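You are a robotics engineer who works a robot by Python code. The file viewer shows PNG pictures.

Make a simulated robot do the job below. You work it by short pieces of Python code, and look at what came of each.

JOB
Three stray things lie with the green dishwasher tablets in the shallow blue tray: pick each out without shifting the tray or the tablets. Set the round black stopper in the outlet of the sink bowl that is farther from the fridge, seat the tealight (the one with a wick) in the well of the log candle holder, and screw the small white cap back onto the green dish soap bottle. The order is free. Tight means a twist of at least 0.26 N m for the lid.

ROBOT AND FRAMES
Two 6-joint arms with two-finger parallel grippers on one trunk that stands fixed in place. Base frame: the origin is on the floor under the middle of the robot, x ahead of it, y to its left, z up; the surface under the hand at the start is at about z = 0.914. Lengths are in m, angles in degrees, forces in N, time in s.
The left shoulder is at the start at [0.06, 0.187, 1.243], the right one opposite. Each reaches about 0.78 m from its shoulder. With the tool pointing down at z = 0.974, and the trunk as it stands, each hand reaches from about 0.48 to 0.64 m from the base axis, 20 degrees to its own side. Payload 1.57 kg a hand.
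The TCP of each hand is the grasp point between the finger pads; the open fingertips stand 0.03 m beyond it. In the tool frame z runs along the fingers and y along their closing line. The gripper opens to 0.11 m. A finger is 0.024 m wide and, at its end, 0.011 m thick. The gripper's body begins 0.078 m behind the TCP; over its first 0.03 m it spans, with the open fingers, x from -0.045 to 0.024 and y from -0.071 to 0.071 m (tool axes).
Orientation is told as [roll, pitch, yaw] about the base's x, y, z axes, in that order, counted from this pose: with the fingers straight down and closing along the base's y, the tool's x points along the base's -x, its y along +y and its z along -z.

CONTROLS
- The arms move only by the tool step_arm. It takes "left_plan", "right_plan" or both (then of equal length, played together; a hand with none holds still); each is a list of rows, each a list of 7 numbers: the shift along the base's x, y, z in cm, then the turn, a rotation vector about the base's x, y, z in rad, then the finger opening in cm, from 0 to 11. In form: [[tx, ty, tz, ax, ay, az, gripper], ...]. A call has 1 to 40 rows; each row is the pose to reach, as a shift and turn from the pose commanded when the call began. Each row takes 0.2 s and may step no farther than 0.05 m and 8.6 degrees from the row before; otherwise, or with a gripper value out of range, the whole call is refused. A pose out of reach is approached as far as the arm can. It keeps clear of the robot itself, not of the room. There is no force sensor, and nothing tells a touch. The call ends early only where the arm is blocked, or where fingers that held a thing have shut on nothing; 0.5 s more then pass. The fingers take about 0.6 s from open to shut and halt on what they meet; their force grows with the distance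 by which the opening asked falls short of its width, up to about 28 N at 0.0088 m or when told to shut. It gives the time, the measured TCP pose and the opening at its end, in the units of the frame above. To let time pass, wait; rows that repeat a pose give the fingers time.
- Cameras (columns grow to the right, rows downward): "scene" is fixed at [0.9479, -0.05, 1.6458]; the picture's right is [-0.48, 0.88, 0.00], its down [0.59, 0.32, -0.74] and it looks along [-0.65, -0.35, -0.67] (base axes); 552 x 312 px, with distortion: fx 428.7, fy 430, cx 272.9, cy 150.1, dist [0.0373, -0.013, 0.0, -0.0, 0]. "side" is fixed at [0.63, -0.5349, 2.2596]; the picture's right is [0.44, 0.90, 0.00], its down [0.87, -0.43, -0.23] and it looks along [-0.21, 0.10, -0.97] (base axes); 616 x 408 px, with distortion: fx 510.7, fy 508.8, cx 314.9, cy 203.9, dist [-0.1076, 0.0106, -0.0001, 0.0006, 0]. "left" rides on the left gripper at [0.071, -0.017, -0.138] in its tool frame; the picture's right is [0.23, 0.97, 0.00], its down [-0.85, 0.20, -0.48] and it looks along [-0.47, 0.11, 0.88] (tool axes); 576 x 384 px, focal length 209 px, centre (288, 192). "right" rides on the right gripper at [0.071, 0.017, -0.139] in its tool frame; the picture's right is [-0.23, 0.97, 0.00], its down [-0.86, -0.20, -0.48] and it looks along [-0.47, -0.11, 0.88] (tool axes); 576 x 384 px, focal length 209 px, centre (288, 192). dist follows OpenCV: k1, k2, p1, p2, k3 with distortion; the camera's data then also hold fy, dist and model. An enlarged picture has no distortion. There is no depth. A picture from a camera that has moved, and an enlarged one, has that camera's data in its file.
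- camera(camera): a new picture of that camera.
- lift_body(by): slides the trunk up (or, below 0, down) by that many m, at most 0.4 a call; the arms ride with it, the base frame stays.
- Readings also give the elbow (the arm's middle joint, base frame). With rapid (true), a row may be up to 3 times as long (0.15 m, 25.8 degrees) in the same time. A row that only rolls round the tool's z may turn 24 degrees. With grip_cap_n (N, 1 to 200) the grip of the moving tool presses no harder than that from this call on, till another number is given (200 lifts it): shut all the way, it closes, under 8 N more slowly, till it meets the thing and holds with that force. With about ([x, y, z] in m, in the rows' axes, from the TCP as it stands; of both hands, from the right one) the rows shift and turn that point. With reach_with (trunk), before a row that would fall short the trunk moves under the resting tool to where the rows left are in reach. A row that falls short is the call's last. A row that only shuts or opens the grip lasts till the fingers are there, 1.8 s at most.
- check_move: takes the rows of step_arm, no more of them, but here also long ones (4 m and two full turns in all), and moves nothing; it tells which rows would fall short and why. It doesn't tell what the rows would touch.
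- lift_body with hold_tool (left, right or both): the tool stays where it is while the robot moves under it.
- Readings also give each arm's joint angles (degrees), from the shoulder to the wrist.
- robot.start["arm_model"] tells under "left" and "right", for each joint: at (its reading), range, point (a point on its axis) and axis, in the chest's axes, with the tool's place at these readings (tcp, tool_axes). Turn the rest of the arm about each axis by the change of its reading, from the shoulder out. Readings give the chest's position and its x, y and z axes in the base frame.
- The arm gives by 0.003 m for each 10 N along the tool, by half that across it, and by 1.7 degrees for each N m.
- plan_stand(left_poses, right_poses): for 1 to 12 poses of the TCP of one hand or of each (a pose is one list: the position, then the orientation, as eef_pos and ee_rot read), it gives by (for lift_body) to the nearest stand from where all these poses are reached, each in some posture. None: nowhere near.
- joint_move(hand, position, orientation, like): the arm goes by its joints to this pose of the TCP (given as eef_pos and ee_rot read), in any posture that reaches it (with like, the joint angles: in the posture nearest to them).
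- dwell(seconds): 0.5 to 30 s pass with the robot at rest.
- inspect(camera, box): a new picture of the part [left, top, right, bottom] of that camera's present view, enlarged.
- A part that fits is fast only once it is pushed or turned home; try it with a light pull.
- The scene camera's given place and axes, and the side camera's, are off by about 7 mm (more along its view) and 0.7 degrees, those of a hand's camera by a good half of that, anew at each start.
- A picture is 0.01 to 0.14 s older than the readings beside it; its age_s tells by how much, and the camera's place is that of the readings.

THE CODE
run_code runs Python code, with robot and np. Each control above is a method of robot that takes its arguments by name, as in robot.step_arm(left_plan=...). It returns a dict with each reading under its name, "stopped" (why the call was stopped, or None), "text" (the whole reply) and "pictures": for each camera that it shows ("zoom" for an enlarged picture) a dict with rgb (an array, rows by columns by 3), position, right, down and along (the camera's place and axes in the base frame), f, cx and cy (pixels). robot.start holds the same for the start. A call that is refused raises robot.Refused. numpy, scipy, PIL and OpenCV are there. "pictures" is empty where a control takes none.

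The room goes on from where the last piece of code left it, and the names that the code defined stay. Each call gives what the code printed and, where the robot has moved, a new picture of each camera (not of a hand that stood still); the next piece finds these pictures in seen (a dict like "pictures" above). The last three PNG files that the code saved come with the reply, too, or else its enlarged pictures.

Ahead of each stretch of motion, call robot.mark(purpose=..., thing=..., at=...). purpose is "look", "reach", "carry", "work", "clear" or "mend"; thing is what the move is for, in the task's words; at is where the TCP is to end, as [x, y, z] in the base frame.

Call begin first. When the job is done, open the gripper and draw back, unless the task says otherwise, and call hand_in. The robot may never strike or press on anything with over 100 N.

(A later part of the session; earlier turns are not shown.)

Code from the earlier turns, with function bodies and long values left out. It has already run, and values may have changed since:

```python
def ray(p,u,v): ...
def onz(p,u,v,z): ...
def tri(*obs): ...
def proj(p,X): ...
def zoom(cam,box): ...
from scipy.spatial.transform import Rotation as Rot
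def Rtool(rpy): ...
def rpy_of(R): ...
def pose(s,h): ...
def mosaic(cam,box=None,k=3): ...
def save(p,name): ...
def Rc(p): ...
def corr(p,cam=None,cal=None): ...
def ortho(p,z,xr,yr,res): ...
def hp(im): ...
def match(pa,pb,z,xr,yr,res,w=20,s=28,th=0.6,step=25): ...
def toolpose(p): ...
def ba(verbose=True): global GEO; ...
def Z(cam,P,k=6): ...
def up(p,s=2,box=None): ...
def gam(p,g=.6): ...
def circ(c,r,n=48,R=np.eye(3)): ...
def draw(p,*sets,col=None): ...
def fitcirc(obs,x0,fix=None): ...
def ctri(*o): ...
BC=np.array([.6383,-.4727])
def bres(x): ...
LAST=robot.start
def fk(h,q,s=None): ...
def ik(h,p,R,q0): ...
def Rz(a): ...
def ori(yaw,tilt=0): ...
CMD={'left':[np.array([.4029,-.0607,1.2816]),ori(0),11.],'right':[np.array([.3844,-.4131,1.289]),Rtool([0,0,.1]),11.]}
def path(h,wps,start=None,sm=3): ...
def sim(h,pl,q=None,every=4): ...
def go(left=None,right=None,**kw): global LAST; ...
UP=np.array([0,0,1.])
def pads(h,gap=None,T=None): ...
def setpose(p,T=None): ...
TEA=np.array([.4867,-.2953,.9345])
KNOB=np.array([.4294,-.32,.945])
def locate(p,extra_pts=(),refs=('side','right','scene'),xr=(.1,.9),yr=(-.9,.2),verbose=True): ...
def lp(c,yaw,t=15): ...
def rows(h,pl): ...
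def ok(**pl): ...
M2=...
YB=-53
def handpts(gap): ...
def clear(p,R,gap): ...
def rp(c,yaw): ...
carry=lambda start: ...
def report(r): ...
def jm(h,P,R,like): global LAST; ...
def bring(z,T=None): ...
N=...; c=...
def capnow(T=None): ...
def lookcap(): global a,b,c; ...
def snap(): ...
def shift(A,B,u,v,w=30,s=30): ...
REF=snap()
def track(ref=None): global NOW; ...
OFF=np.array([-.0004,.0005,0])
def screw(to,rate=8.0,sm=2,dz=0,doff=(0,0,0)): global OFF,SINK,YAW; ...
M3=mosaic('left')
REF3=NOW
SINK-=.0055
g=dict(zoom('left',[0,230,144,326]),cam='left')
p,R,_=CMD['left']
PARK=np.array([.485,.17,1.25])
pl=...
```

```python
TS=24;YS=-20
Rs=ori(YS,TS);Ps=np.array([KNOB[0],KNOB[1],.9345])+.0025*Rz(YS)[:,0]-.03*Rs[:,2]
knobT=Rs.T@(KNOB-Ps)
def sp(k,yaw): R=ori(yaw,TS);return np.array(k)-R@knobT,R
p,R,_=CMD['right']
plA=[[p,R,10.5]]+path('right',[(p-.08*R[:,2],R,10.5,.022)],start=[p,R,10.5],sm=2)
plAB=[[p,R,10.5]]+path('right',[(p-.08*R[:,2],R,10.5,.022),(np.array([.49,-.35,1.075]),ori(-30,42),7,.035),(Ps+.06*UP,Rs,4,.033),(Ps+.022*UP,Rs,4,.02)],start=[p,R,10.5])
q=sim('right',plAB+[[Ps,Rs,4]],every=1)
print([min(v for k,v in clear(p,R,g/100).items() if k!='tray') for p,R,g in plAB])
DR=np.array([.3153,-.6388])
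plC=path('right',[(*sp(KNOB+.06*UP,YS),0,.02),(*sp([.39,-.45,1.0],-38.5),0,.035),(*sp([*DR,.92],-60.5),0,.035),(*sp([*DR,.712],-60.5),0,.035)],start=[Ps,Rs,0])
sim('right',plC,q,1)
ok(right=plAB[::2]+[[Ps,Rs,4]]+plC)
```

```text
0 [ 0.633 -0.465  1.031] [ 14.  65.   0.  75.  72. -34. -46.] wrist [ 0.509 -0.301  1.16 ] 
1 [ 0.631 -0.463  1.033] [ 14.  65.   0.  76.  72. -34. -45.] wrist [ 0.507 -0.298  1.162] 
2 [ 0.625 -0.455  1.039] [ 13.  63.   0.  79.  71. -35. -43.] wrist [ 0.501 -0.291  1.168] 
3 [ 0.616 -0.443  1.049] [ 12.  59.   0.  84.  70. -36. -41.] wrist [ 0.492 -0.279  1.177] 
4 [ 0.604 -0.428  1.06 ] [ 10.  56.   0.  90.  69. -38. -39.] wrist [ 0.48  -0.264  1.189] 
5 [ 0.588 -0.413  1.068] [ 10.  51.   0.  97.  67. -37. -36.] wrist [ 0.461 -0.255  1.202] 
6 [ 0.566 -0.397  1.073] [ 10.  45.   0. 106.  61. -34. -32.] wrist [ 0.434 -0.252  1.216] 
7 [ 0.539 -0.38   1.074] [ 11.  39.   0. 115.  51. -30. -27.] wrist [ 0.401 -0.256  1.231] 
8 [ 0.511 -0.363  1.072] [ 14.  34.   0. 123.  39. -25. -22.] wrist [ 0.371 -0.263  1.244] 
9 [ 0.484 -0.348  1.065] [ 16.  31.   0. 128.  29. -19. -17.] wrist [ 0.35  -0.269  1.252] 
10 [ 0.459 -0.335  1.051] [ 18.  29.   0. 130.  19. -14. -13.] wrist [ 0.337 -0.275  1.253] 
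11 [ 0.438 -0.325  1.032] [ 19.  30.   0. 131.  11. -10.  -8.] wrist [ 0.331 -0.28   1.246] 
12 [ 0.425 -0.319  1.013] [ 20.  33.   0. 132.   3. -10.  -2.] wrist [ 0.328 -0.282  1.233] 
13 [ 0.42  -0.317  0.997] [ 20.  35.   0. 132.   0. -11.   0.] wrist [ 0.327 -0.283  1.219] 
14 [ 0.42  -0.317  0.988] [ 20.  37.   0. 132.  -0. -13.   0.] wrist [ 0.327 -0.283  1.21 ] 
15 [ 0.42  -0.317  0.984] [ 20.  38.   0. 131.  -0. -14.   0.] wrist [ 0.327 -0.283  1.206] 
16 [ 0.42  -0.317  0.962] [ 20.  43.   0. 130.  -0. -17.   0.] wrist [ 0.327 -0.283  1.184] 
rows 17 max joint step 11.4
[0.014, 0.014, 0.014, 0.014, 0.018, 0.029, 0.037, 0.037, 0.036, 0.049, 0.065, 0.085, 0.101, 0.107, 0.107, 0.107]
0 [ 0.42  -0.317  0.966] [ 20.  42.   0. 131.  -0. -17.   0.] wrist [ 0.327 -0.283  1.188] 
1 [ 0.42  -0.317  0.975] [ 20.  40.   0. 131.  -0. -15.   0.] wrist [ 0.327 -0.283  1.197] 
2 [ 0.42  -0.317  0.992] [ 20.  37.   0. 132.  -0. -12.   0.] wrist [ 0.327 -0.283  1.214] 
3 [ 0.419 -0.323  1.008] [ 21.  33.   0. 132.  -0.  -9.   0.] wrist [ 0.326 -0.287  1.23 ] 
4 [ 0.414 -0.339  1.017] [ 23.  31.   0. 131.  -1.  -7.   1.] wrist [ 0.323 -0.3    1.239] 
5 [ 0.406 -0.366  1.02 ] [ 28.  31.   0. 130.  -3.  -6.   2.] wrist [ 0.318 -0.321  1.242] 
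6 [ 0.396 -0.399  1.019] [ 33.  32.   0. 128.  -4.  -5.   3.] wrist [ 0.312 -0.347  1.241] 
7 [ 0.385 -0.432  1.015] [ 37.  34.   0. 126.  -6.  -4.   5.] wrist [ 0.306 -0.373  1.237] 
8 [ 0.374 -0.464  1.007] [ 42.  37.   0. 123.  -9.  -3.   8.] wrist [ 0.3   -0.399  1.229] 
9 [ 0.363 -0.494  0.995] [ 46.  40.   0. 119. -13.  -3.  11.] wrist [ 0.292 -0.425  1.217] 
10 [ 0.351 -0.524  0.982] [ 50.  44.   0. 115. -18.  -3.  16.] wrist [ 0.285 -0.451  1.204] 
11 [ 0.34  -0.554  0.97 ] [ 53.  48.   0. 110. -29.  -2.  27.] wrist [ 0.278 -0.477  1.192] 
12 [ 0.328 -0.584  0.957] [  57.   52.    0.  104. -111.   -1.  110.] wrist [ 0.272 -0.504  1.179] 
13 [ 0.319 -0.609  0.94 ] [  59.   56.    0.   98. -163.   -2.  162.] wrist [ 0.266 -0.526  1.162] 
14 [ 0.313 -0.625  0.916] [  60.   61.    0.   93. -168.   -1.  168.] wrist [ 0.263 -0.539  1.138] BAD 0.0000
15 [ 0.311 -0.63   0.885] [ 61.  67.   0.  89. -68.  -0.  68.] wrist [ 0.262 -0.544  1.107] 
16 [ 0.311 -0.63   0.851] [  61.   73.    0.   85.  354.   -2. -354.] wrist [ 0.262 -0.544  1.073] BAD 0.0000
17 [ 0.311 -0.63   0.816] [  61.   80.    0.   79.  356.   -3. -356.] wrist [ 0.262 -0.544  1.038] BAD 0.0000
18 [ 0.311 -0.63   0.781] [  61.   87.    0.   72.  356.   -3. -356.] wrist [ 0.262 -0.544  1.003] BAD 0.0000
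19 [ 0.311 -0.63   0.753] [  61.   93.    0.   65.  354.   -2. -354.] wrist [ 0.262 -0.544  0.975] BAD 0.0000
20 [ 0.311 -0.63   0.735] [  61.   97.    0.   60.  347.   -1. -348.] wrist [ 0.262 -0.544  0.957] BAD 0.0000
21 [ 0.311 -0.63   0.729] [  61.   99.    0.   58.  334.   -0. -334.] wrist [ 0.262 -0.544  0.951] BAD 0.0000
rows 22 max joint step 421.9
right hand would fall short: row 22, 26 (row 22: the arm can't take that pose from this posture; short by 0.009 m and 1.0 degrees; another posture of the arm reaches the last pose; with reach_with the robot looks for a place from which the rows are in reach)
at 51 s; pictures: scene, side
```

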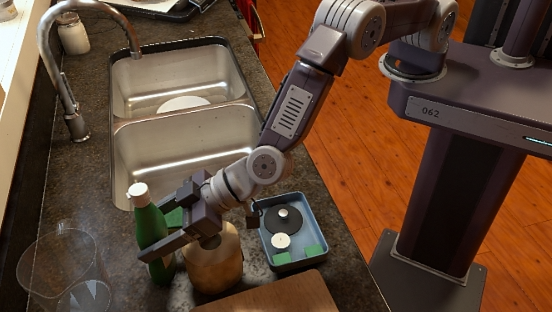

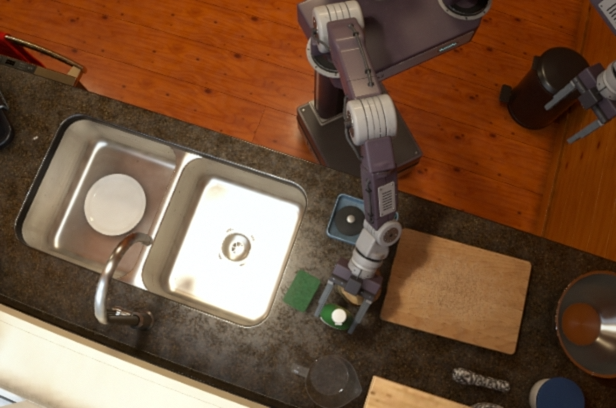

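```python
TS=8;YS=-30;DZ=.10
Rs=ori(YS,TS);Ps=np.array([KNOB[0],KNOB[1],.9325])+.001*Rz(YS)[:,0]-.03*Rs[:,2]
knobT=Rs.T@(KNOB-Ps)
p,R,_=CMD['right']
plA=[[p,R,10.5]]+path('right',[(p-.07*R[:,2],R,10.5,.022),(np.array([.555,-.39,1.095]),ori(-44,54),8,.03)],start=[p,R,10.5],sm=2)
q1=sim('right',plA,every=2);print([min(clear(p,R,g/100).values()) for p,R,g in plA])
PJ=Ps+(DZ+.025)*UP
qJ,e=ik('right',PJ,Rs,[20,22,0,118,0,28,0]);print(qJ)
for s in np.linspace(0,1,11):
    p,R,_=fk('right',q1+(qJ-q1)*s);print(p,clear(p,R,.08))
sh=lambda pl:[[p+DZ*UP,R,g] for p,R,g in pl]
plC=path('right',[(*sp(KNOB+.06*UP,YS),0,.02),(*sp([.37,-.50,.995],-46),0,.035),(*sp([*DR,.90],-60.5),0,.035),(*sp([*DR,.712],-60.5),0,.035)],start=[Ps,Rs,0])
sim('right',sh(plC),qJ,3)
```

```text
0 [ 0.633 -0.465  1.031] [ 14.  65.   0.  75.  72. -34. -46.] wrist [ 0.509 -0.301  1.16 ] 
2 [ 0.623 -0.453  1.041] [ 13.  62.   0.  80.  71. -35. -43.] wrist [ 0.499 -0.288  1.17 ] 
4 [ 0.604 -0.427  1.061] [ 10.  55.   0.  90.  69. -38. -39.] wrist [ 0.48  -0.263  1.19 ] 
6 [ 0.574 -0.402  1.083] [ 10.  45.   0. 104.  61. -36. -32.] wrist [ 0.439 -0.253  1.22 ] 
8 [ 0.555 -0.39   1.095] [ 11.  39.   0. 112.  55. -33. -29.] wrist [ 0.414 -0.253  1.238] 
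rows 9 max joint step 7.9
[0.014, 0.014, 0.014, 0.014, 0.019, 0.027, 0.042, 0.056, 0.06]
[ 18.8949  25.8747   0.     110.1758  -2.5303  36.0585  13.0604]
[ 0.555 -0.39   1.095] {'log': 0.06, 'body': 0.061, 'neck': 0.074, 'tray': 0.137}
[ 0.5636 -0.3714  1.0928] {'log': 0.054, 'body': 0.057, 'neck': 0.072, 'tray': 0.127}
[ 0.5666 -0.3533  1.0905] {'log': 0.048, 'body': 0.061, 'neck': 0.078, 'tray': 0.118}
[ 0.5642 -0.3367  1.0881] {'log': 0.043, 'body': 0.072, 'neck': 0.09, 'tray': 0.109}
[ 0.5565 -0.3224  1.0856] {'log': 0.038, 'body': 0.087, 'neck': 0.106, 'tray': 0.102}
[ 0.5438 -0.3113  1.0832] {'log': 0.038, 'body': 0.104, 'neck': 0.123, 'tray': 0.098}
[ 0.5267 -0.304   1.0812] {'log': 0.046, 'body': 0.122, 'neck': 0.141, 'tray': 0.095}
[ 0.5058 -0.3009  1.08  ] {'log': 0.056, 'body': 0.141, 'neck': 0.16, 'tray': 0.095}
[ 0.4817 -0.3024  1.0802] {'log': 0.075, 'body': 0.161, 'neck': 0.18, 'tray': 0.097}
[ 0.4551 -0.3083  1.0824] {'log': 0.099, 'body': 0.183, 'neck': 0.194, 'tray': 0.102}
[ 0.4267 -0.3184  1.0872] {'log': 0.116, 'body': 0.206, 'neck': 0.208, 'tray': 0.111}
0 [ 0.427 -0.318  1.066] [ 19.  29.   0. 111.  -3.  32.  13.] wrist [ 0.397 -0.301  1.306] 
3 [ 0.425 -0.324  1.108] [ 20.  23.   0. 109.  -2.  40.  12.] wrist [ 0.396 -0.307  1.349] 
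6 [ 0.4   -0.4    1.118] [ 32.  24.   0. 105.  -1.  43.   6.] wrist [ 0.373 -0.379  1.358] 
9 [ 0.368 -0.496  1.105] [45. 32.  0. 95. -0. 45.  1.] wrist [ 0.344 -0.472  1.346] 
12 [ 0.336 -0.58   1.056] [55. 45.  0. 83.  0. 44. -1.] wrist [ 0.316 -0.552  1.297] 
15 [ 0.314 -0.634  0.984] [61. 60.  0. 70.  0. 43. -0.] wrist [ 0.298 -0.605  1.225] 
18 [ 0.314 -0.636  0.881] [61. 75.  0. 62.  0. 35. -0.] wrist [ 0.297 -0.607  1.122] 
21 [ 0.314 -0.636  0.829] [61. 85.  0. 53.  0. 34. -0.] wrist [ 0.297 -0.607  1.07 ] 
rows 22 max joint step 5.7
at 51 s; pictures: none, as the robot has not moved
```

```python
def lift(by):
    global LAST
    r=robot.lift_body(by=by);LAST=r
    if r['stopped']: print('STOPPED',r['text'])
    else:
        for h in CMD: CMD[h][0]=CMD[h][0]+by*UP
    report(r);return r
robot.mark(purpose='clear',thing='green dish soap bottle',at=plA[-1][0].tolist())
plA[-3][2]=8;plA[-2][2]=5.5;plA[-1][2]=4
print([min(clear(p,R,g/100).values()) for p,R,g in plA])
r=go(right=plA)
if not r['stopped']:
    robot.mark(purpose='reach',thing='round black stopper',at=Ps.tolist())
    r=jm('right',PJ,Rs,qJ)
if not r['stopped']:
    r=lift(-DZ);print(r['chest position'])
a=up(gam(Z('right',KNOB,2.5),.7),2);b=up(gam(Z('scene',KNOB+[0,0,.005],6),.7),2);print(toolpose(a)[0]-CMD['right'][0])
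for n,p in(('a',setpose(a)),('b',b)): save(draw(p,circ(KNOB,.0102),circ(TEA,.019),pads('right',r['right_finger_gap']),circ([*KNOB[:2],.9231],.042)),n+'.png')
```

```text
[0.014, 0.014, 0.014, 0.014, 0.019, 0.027, 0.039, 0.052, 0.056]
left t 53.5 [0.4835 0.1675 1.2491] [-0.1, -14.9, -88.1] gap 0.0797 err mm [-1.5 -2.5 -0.9] deg [ 0.1   0.1  -0.13] [5.9, 29.4, 0.0, 65.8, 15.0, 85.9, -95.2]
right t 53.5 [ 0.556  -0.3908  1.0945] [0.2, -54.1, -44.3] gap 0.0397 err mm [ 1.  -0.8 -0.5] deg [ 0.01 -0.15 -0.14] [10.6, 39.5, 0.0, 111.7, 55.3, -33.0, -29.1]
left t 55.4 [0.4834 0.1674 1.2492] [-0.1, -14.9, -88.1] gap 0.0797 err mm [-1.6 -2.6 -0.8] deg [ 0.1   0.1  -0.13] [5.9, 29.5, 0.0, 65.8, 15.0, 85.9, -95.2]
right t 55.4 [ 0.4262 -0.3176  1.0872] [0.0, -8.2, -29.7] gap 0.0397 err mm [-0.5  0.8 -0. ] deg [-0.1  -0.17  0.3 ] [18.8, 25.8, 0.0, 109.9, -2.5, 36.3, 13.0]
left t 57.2 [0.4844 0.1681 1.148 ] [0.0, -14.9, -88.1] gap 0.0797 err mm [-0.6 -1.9 -2. ] deg [ 0.1  0.  -0.1] [5.9, 29.4, 0.0, 65.9, 15.0, 85.8, -95.2]
right t 57.2 [ 0.426  -0.3179  0.9877] [0.0, -8.2, -29.7] gap 0.0397 err mm [-0.7  0.5  0.5] deg [-0.1  -0.17  0.3 ] [18.8, 25.8, 0.0, 109.9, -2.7, 36.3, 13.1]
[0.0019, -0.0001, 1.1433]
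[0.0005 0.0015 0.0011]
at 57 s; pictures: scene, right, left, side, a.png, b.png
```

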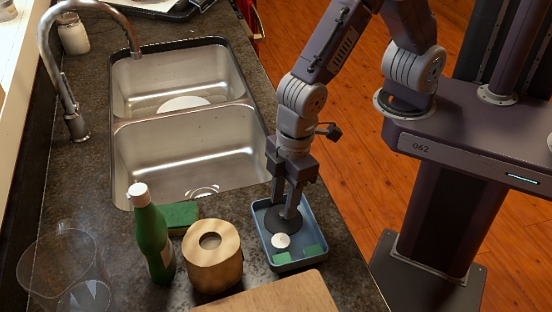

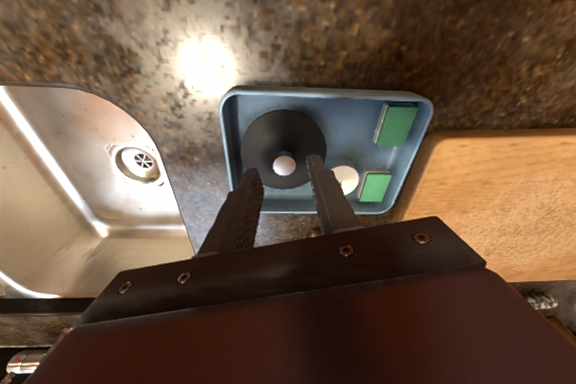

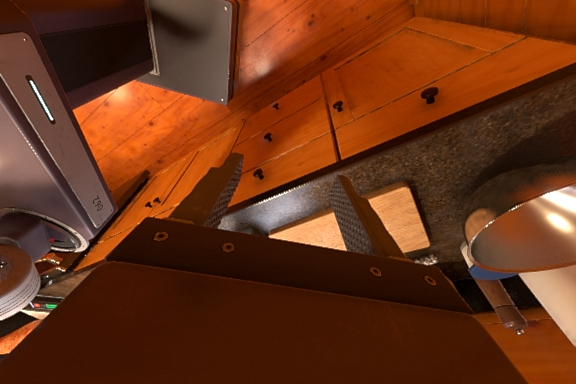

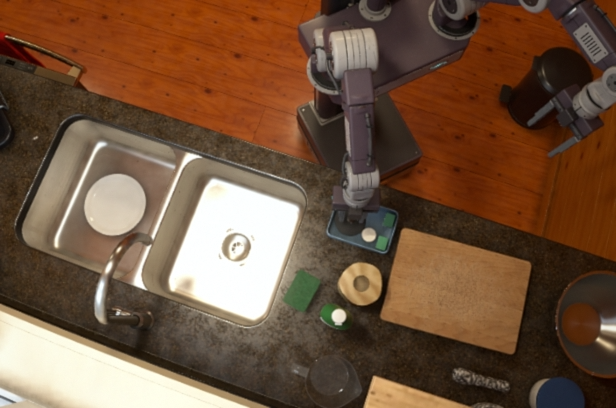

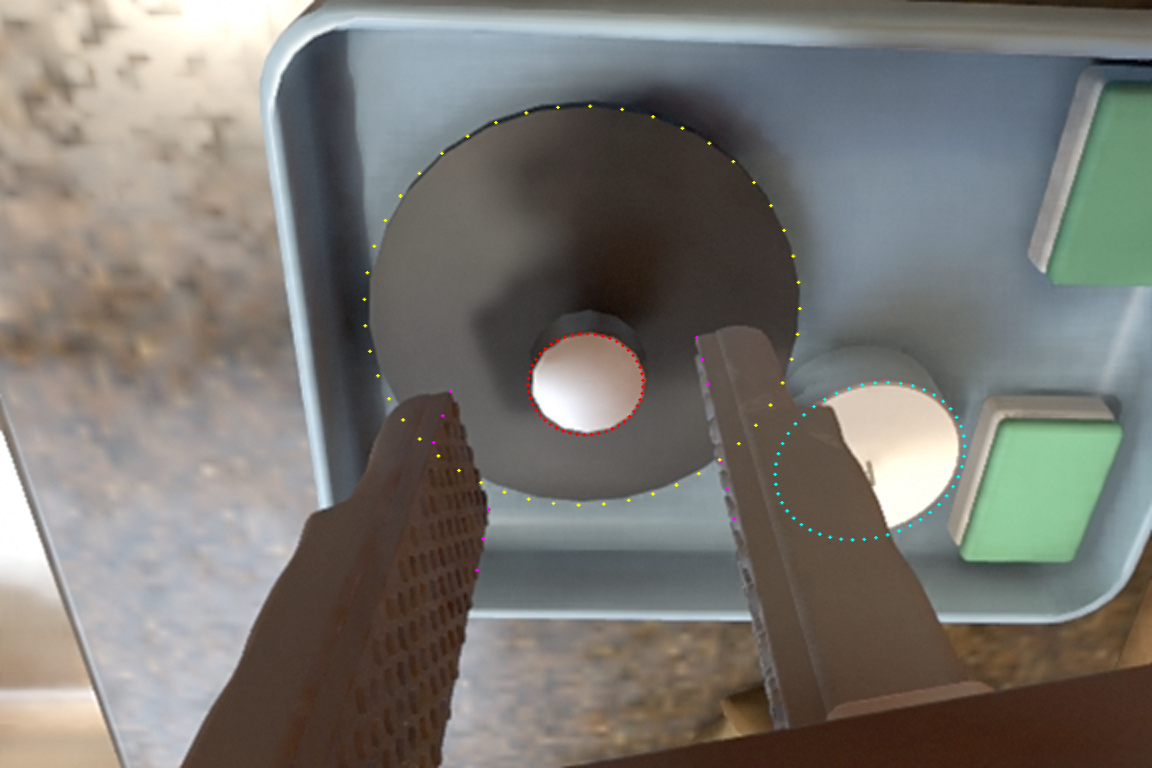

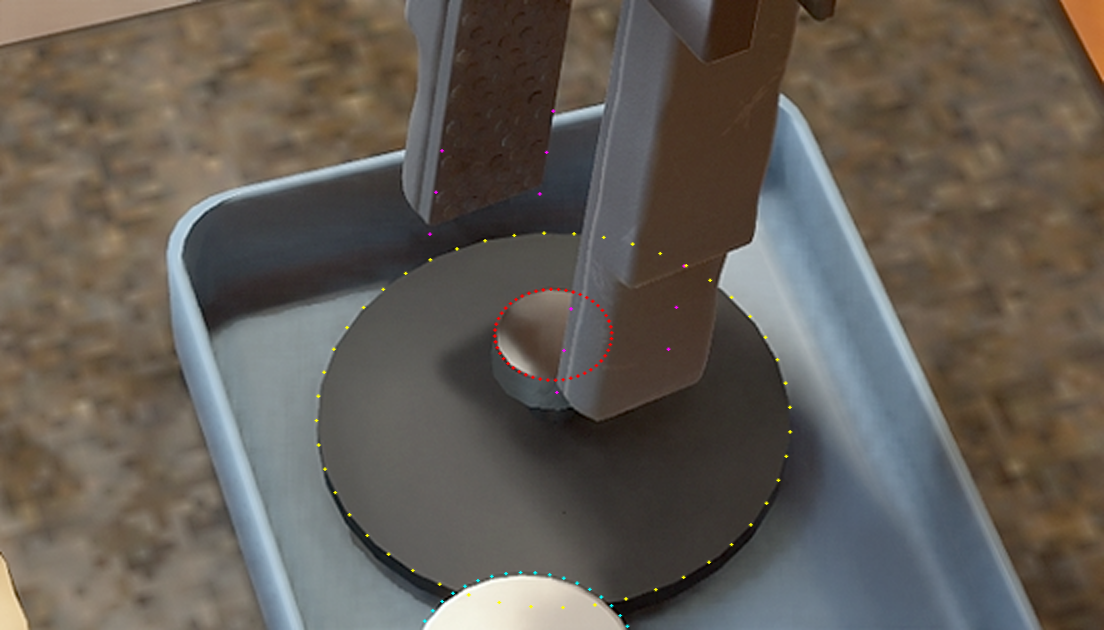

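```python
r=go(right=path('right',[(Ps,Rs,3.6,.009)],sm=2)+[[Ps,Rs,0.]])
a=up(gam(Z('right',KNOB,2.5),.7),2);b=up(gam(Z('scene',KNOB+[0,0,-.01],5),.7),2);print(toolpose(a)[0]-CMD['right'][0])
for n,p in(('a',setpose(a)),('b',b)): save(draw(p,circ(KNOB,.0102),circ(TEA,.019),pads('right',r['right_finger_gap']),circ([*KNOB[:2],.9231],.042)),n+'.png')
g=dict(zoom('left',[0,250,168,362]),cam='left');save(up(gam(g,.7),2),'c.png')
```

```text
left t 59.0 [0.4848 0.1681 1.1475] [0.0, -14.9, -88.1] gap 0.0797 err mm [-0.2 -1.9 -2.5] deg [ 0.1  0.  -0.1] [5.9, 29.4, 0.0, 66.0, 15.0, 85.8, -95.2]
right t 59.0 [ 0.4261 -0.3194  0.9623] [-0.1, -8.1, -29.7] gap 0.0206 err mm [-0.6 -1.   0.1] deg [-0.14 -0.04  0.29] [18.8, 29.2, 0.0, 111.0, -3.0, 32.0, 13.5]
[0.0005 0.0003 0.0011]
at 59 s; pictures: scene, right, side, a.png, b.png, c.png
```

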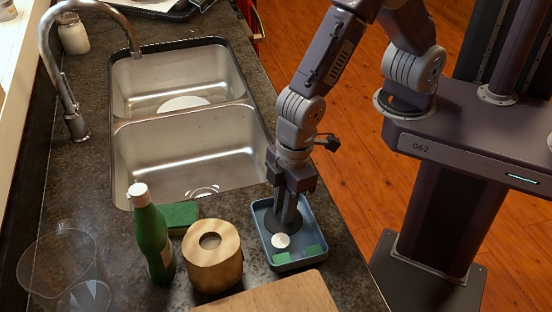

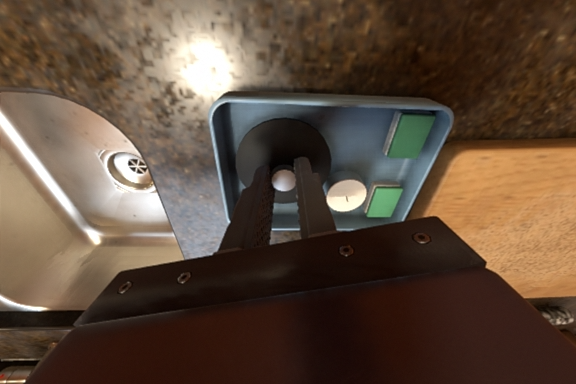

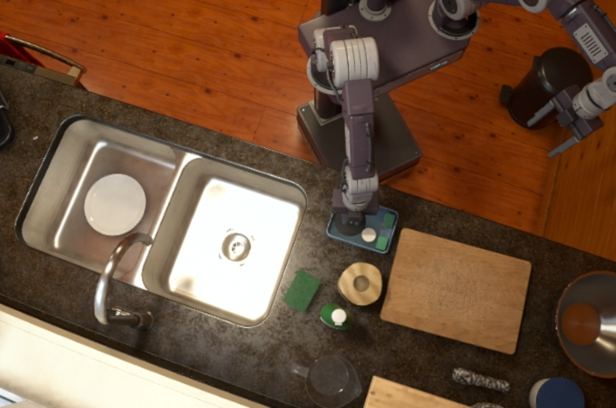

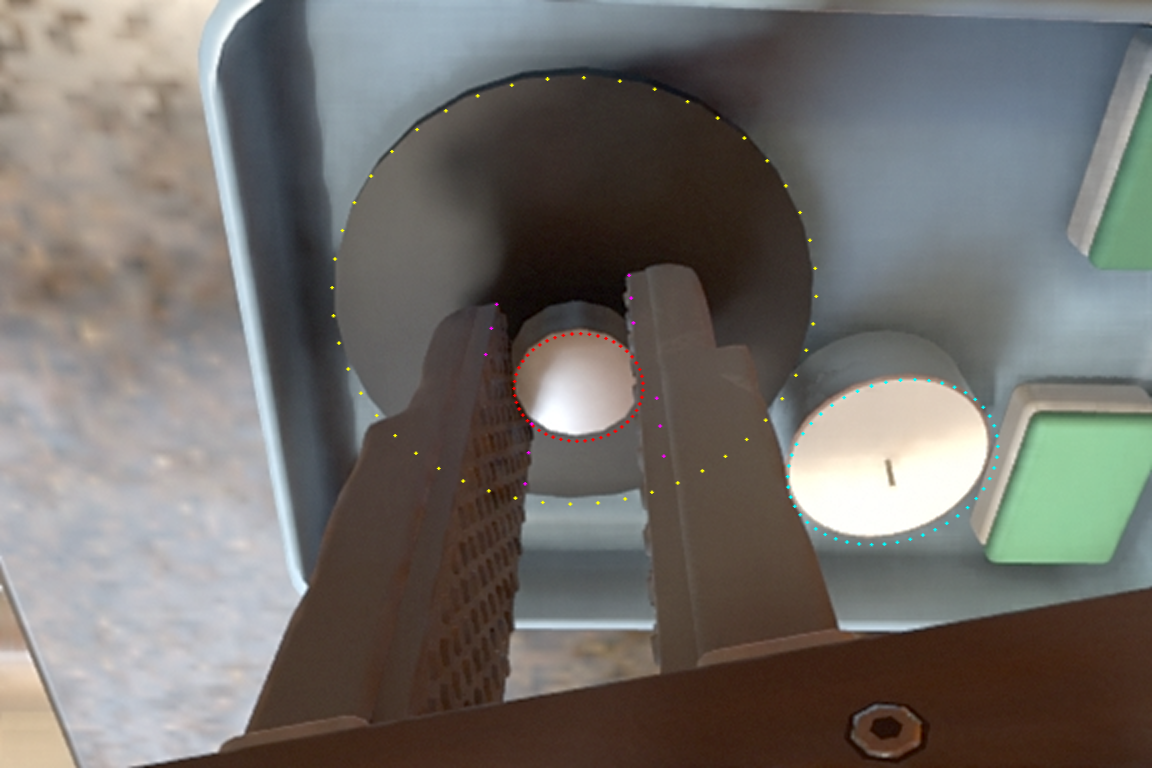

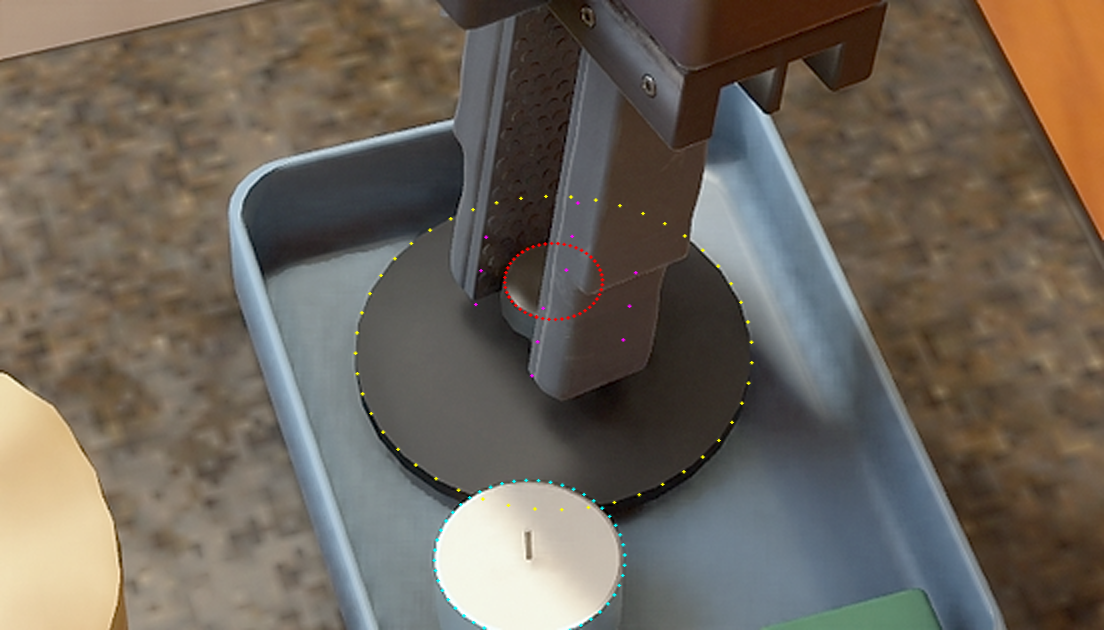

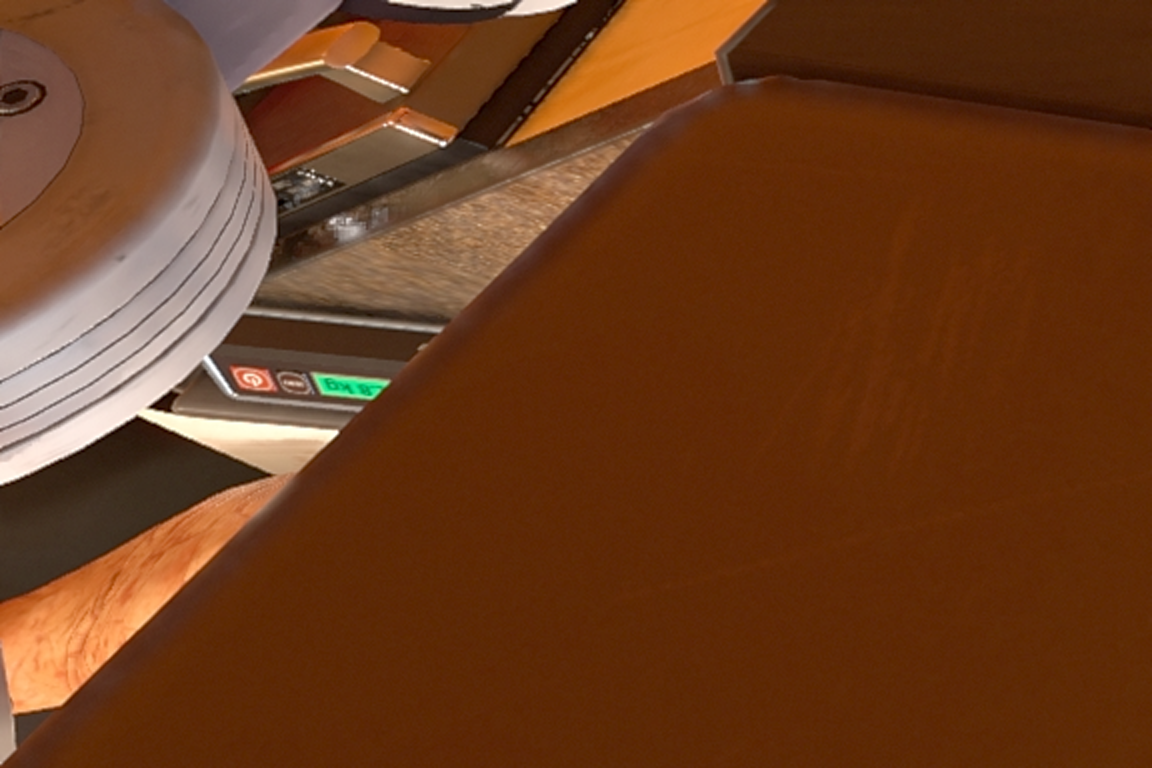

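```python
knobT=Rs.T@(KNOB-Ps-[0,0,.001])
pl=path('right',[(Ps+.012*UP,Rs,0,.01),(*sp(KNOB+.06*UP,YS),0,.022),(*sp([.37,-.50,1.0],-46),0,.035),(*sp([.325,-.615,.965],-59),0,.035)])
if ok(right=pl):
    robot.mark(purpose='carry',thing='round black stopper',at=sp([*DR,.72],-60.5)[0].tolist())
    r=go(right=pl)
    M5=mosaic('right');save(gam(M5,.8),'a.png')
    g=dict(zoom('left',[0,272,168,384]),cam='left');save(up(gam(g,.6),2),'c.png')
```

```text
every row is in reach
left t 63.4 [0.4849 0.1669 1.1497] [0.0, -14.9, -88.1] gap 0.0797 err mm [-0.1 -3.1 -0.3] deg [ 0.1  0.  -0.1] [5.9, 29.5, 0.0, 65.8, 15.0, 85.8, -95.2]
right t 63.4 [ 0.3235 -0.6109  0.9829] [0.1, -8.0, -59.0] gap 0.0206 err mm [ 0.1  1.4 -0.3] deg [ 0.05 -0.08  0.01] [58.2, 45.9, 0.0, 73.1, 0.0, 52.9, 0.8]
at 63 s; pictures: scene, right, side, a.png, c.png
```

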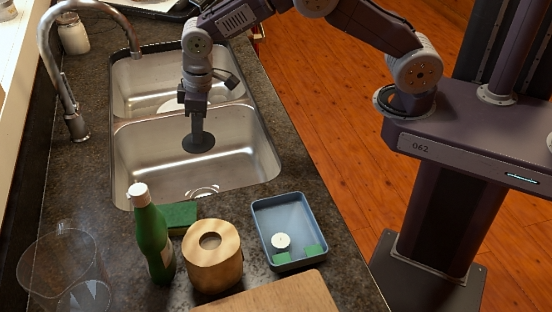

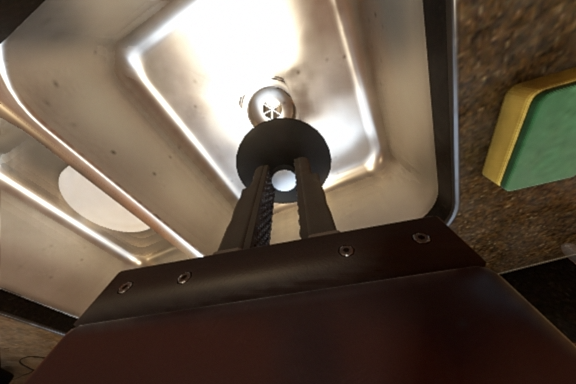

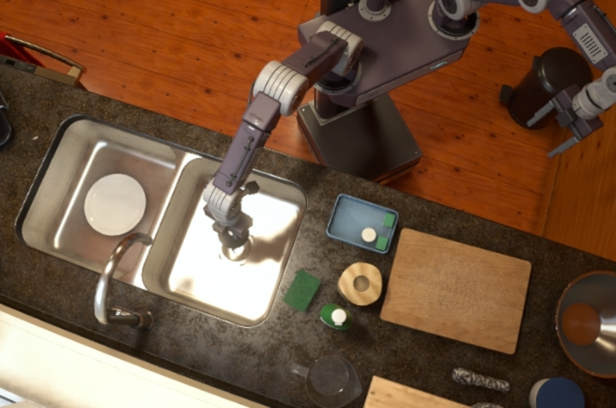

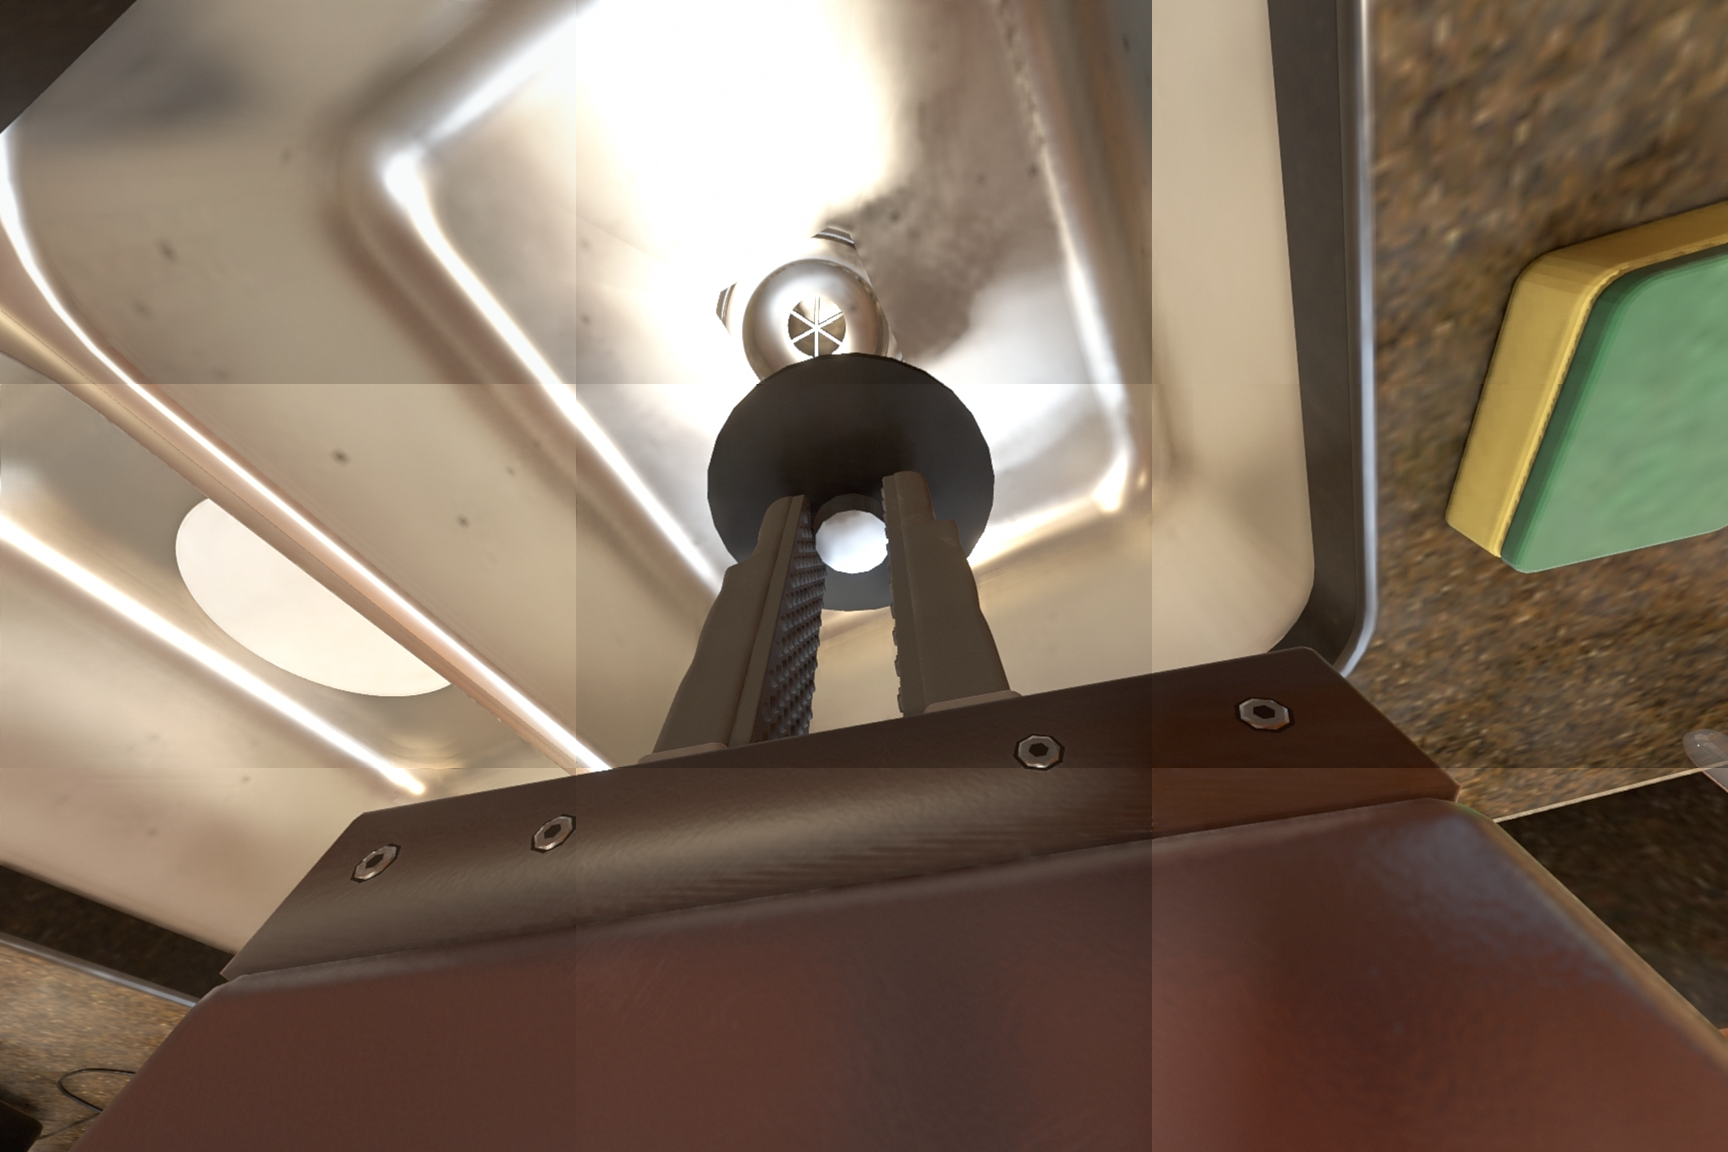

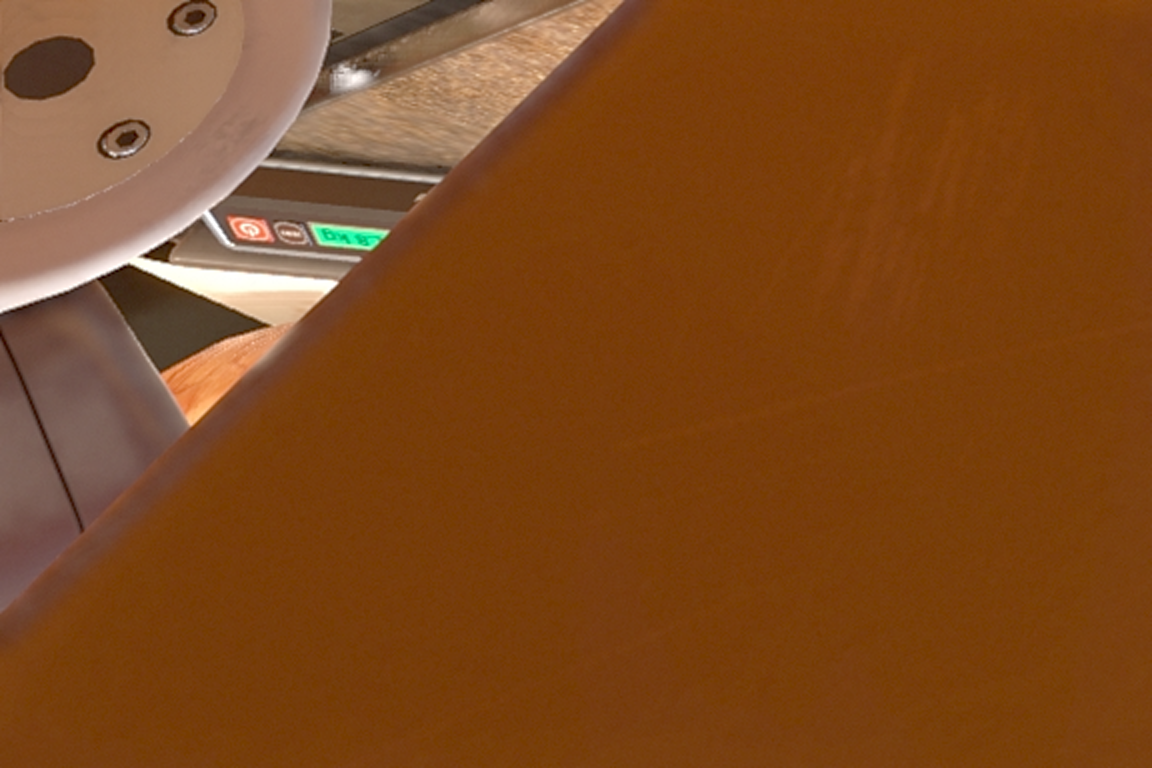

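```python
print(onz(corr(M5),817,327,.6801),onz(corr(setpose(M5)),817,327,.6801))
pl=path('right',[(*sp([*DR,.90],-60.5),0,.035),(*sp([*DR,.748],-60.5),0,.033)])
if ok(right=pl+[[*sp([*DR,.71],-60.5),0]]):
    r=go(right=pl)
def lookdr():
    global a,b,c
    p,R,_=CMD['right'];k=p+R@knobT
    a=up(Z('right',[*DR,.705],3),2);b=up(gam(Z('scene',[*DR,.73],6),.7),2);c=up(Z('side',[*DR,.71],6),2);print(toolpose(a)[0]-CMD['right'][0],k)
    for n,p in(('a',setpose(a)),('b',b),('c',c)): save(draw(p,circ([*DR,.701],.044),circ([*DR,.687],.0398),circ(k,.0102),circ(k-[0,0,.022],.042)),n+'.png')
lookdr()
```

```text
[ 0.3149 -0.6383  0.6801] [ 0.3143 -0.6396  0.6801]
every row is in reach
left t 65.8 [0.4847 0.1669 1.1497] [0.0, -14.9, -88.1] gap 0.0797 err mm [-0.3 -3.1 -0.3] deg [ 0.1  0.  -0.1] [6.0, 29.5, 0.0, 65.9, 15.0, 85.8, -95.3]
right t 65.8 [ 0.3151 -0.6351  0.7667] [0.0, -8.1, -60.3] gap 0.0206 err mm [1.4 0.9 0.5] deg [-0.09 -0.05  0.2 ] [60.6, 77.5, 0.0, 60.5, 0.2, 33.8, -0.4]
[-0.0003  0.0013  0.0016] [ 0.3153 -0.6388  0.748 ]
at 66 s; pictures: scene, right, side, a.png, b.png, c.png
```

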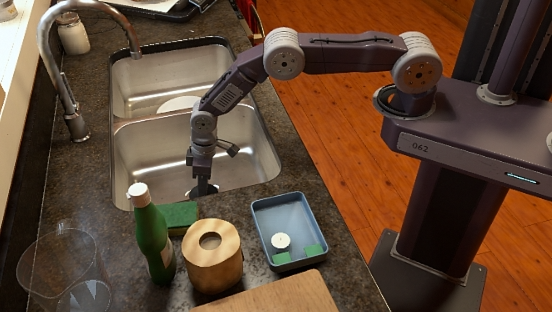

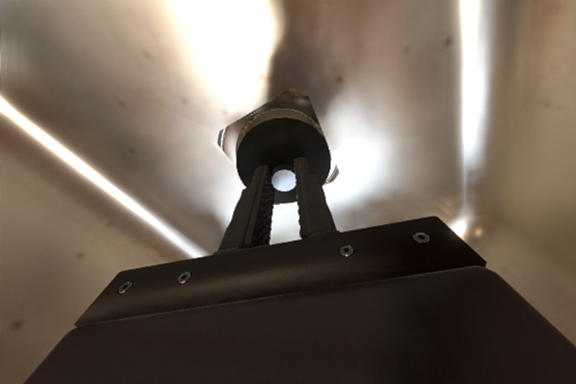

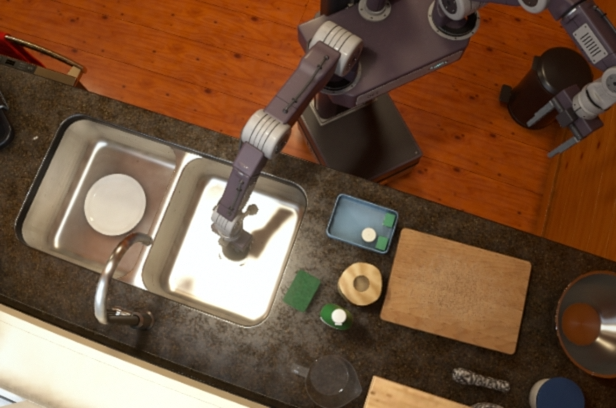

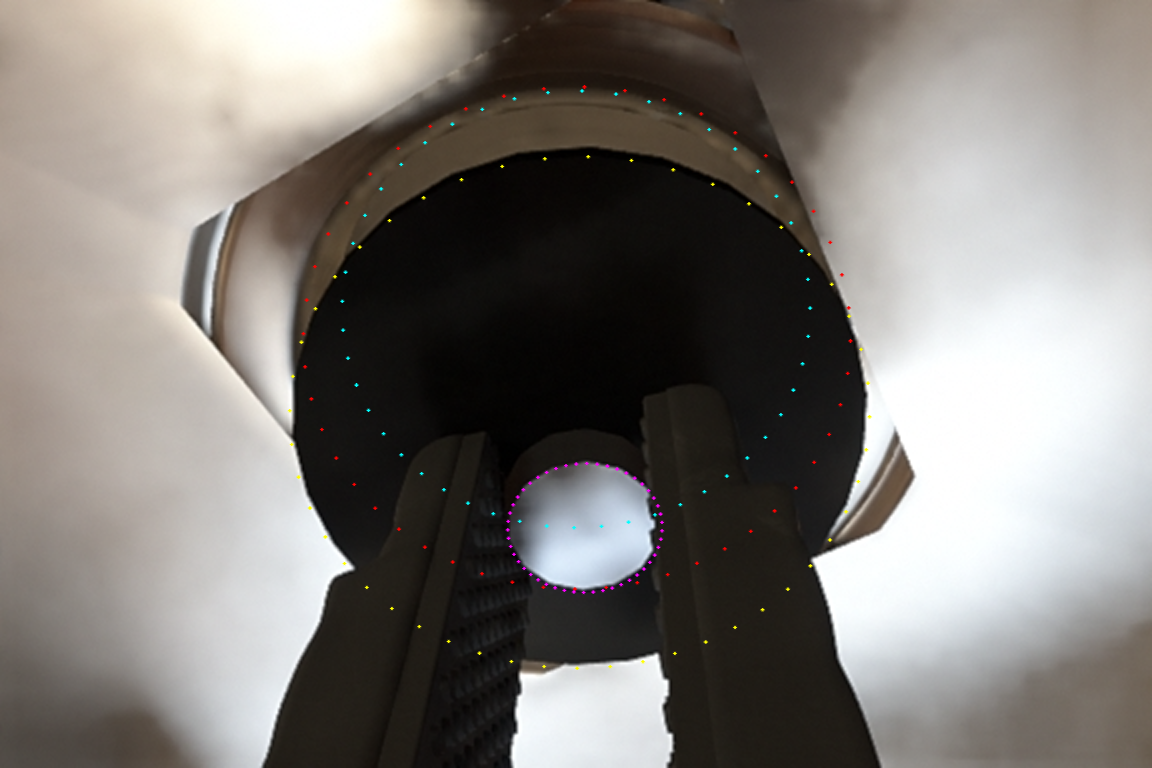

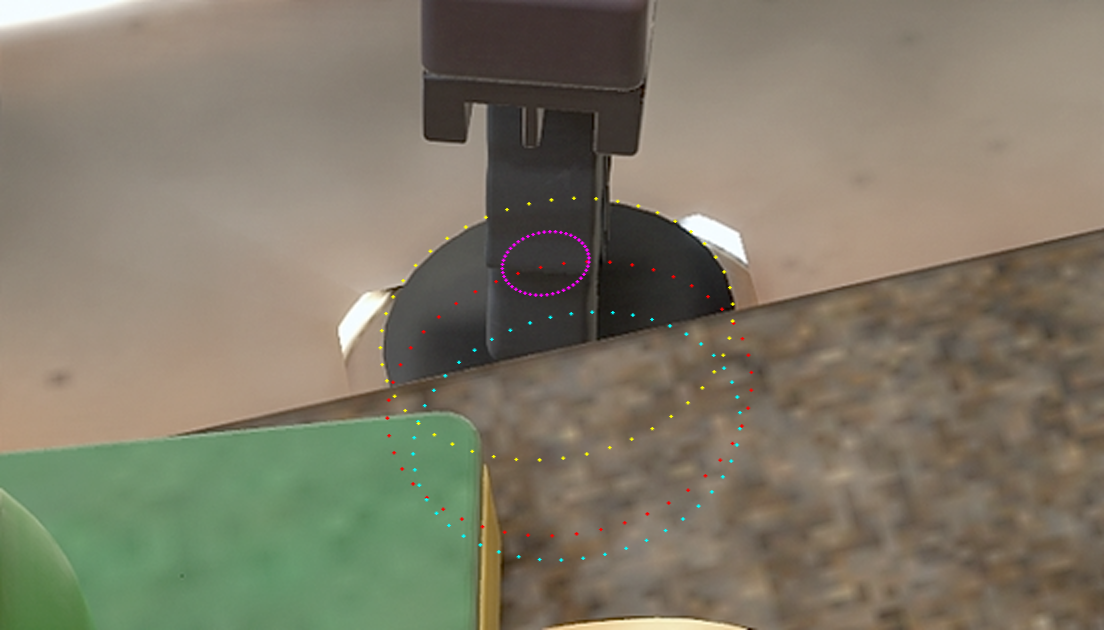

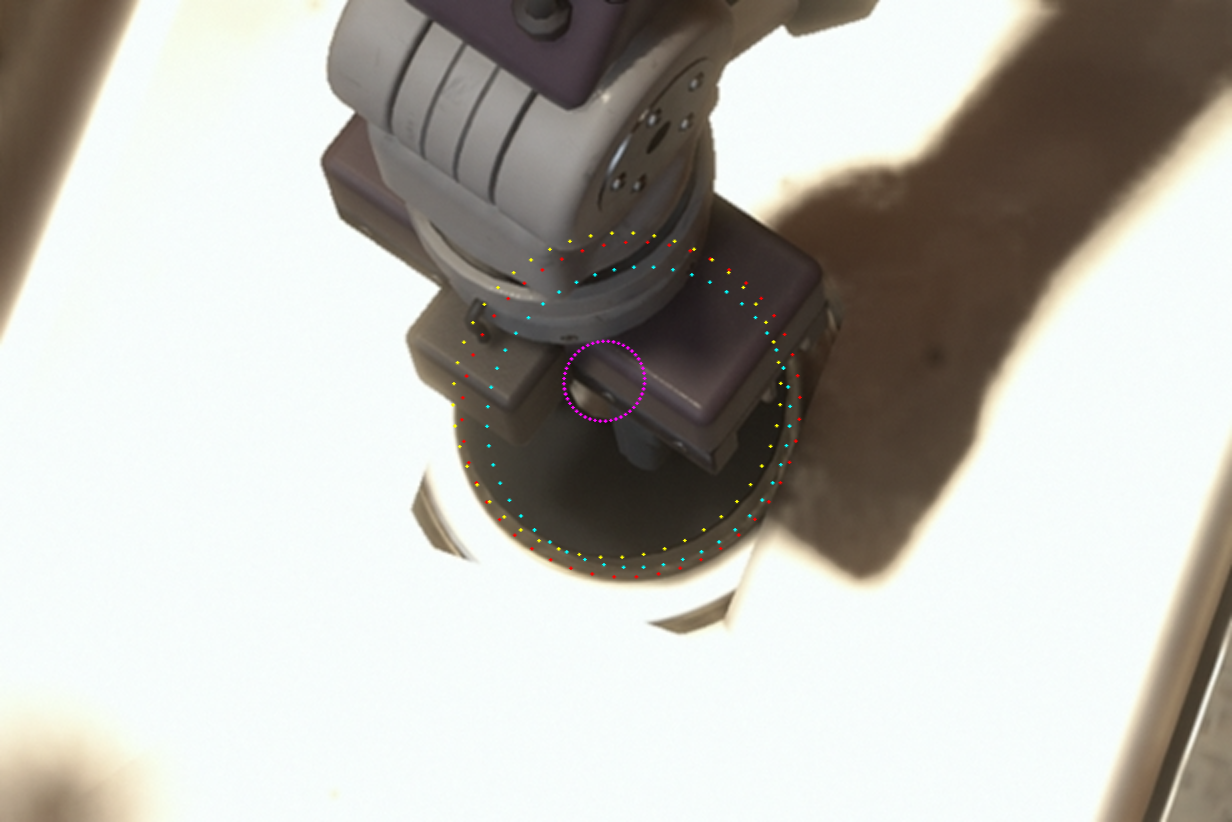

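```python
BOXH=[160,130,252,182]
H0=dict(zoom('scene',BOXH),cam='scene');P0=CMD['right'][0].copy()
def handshift():
    H=dict(zoom('scene',BOXH),cam='scene');R=CMD['right'][1];t=R@[0,.071,-.085]
    u,v=proj(corr(H0),P0+t)[0];e=proj(corr(H0),CMD['right'][0]+t)[0]-[u,v]
    print('expected',e.round(1),'seen',shift(H0,H,int(u),int(v),35,90),'px per mm of z',(proj(corr(H0),P0+t-.001*UP)[0]-[u,v]).round(2))
DR2=DR+[0,-.0005]
r=go(right=path('right',[(*sp([*DR2,.724],-60.5),0,.007)],sm=2));handshift();lookdr()
```

```text
left t 67.2 [0.4835 0.168  1.1488] [0.0, -15.0, -88.2] gap 0.0797 err mm [-1.5 -2.  -1.2] deg [ 0.  -0.  -0.2] [5.9, 29.6, 0.0, 65.9, 15.0, 85.7, -95.2]
right t 67.2 [ 0.314  -0.6372  0.7505] [0.0, -8.5, -60.3] gap 0.0206 err mm [ 0.3 -0.7  8.3] deg [-0.43 -0.25  0.2 ] [60.6, 81.3, 0.0, 56.5, 0.1, 33.9, -0.5]
expected [ 6.2 38. ] seen [-26.27 -29.3    0.56] px per mm of z [0.3  1.62]
[0.0002 0.0002 0.0085] [ 0.3153 -0.6393  0.724 ]
at 67 s; pictures: scene, right, side, a.png, b.png, c.png
```

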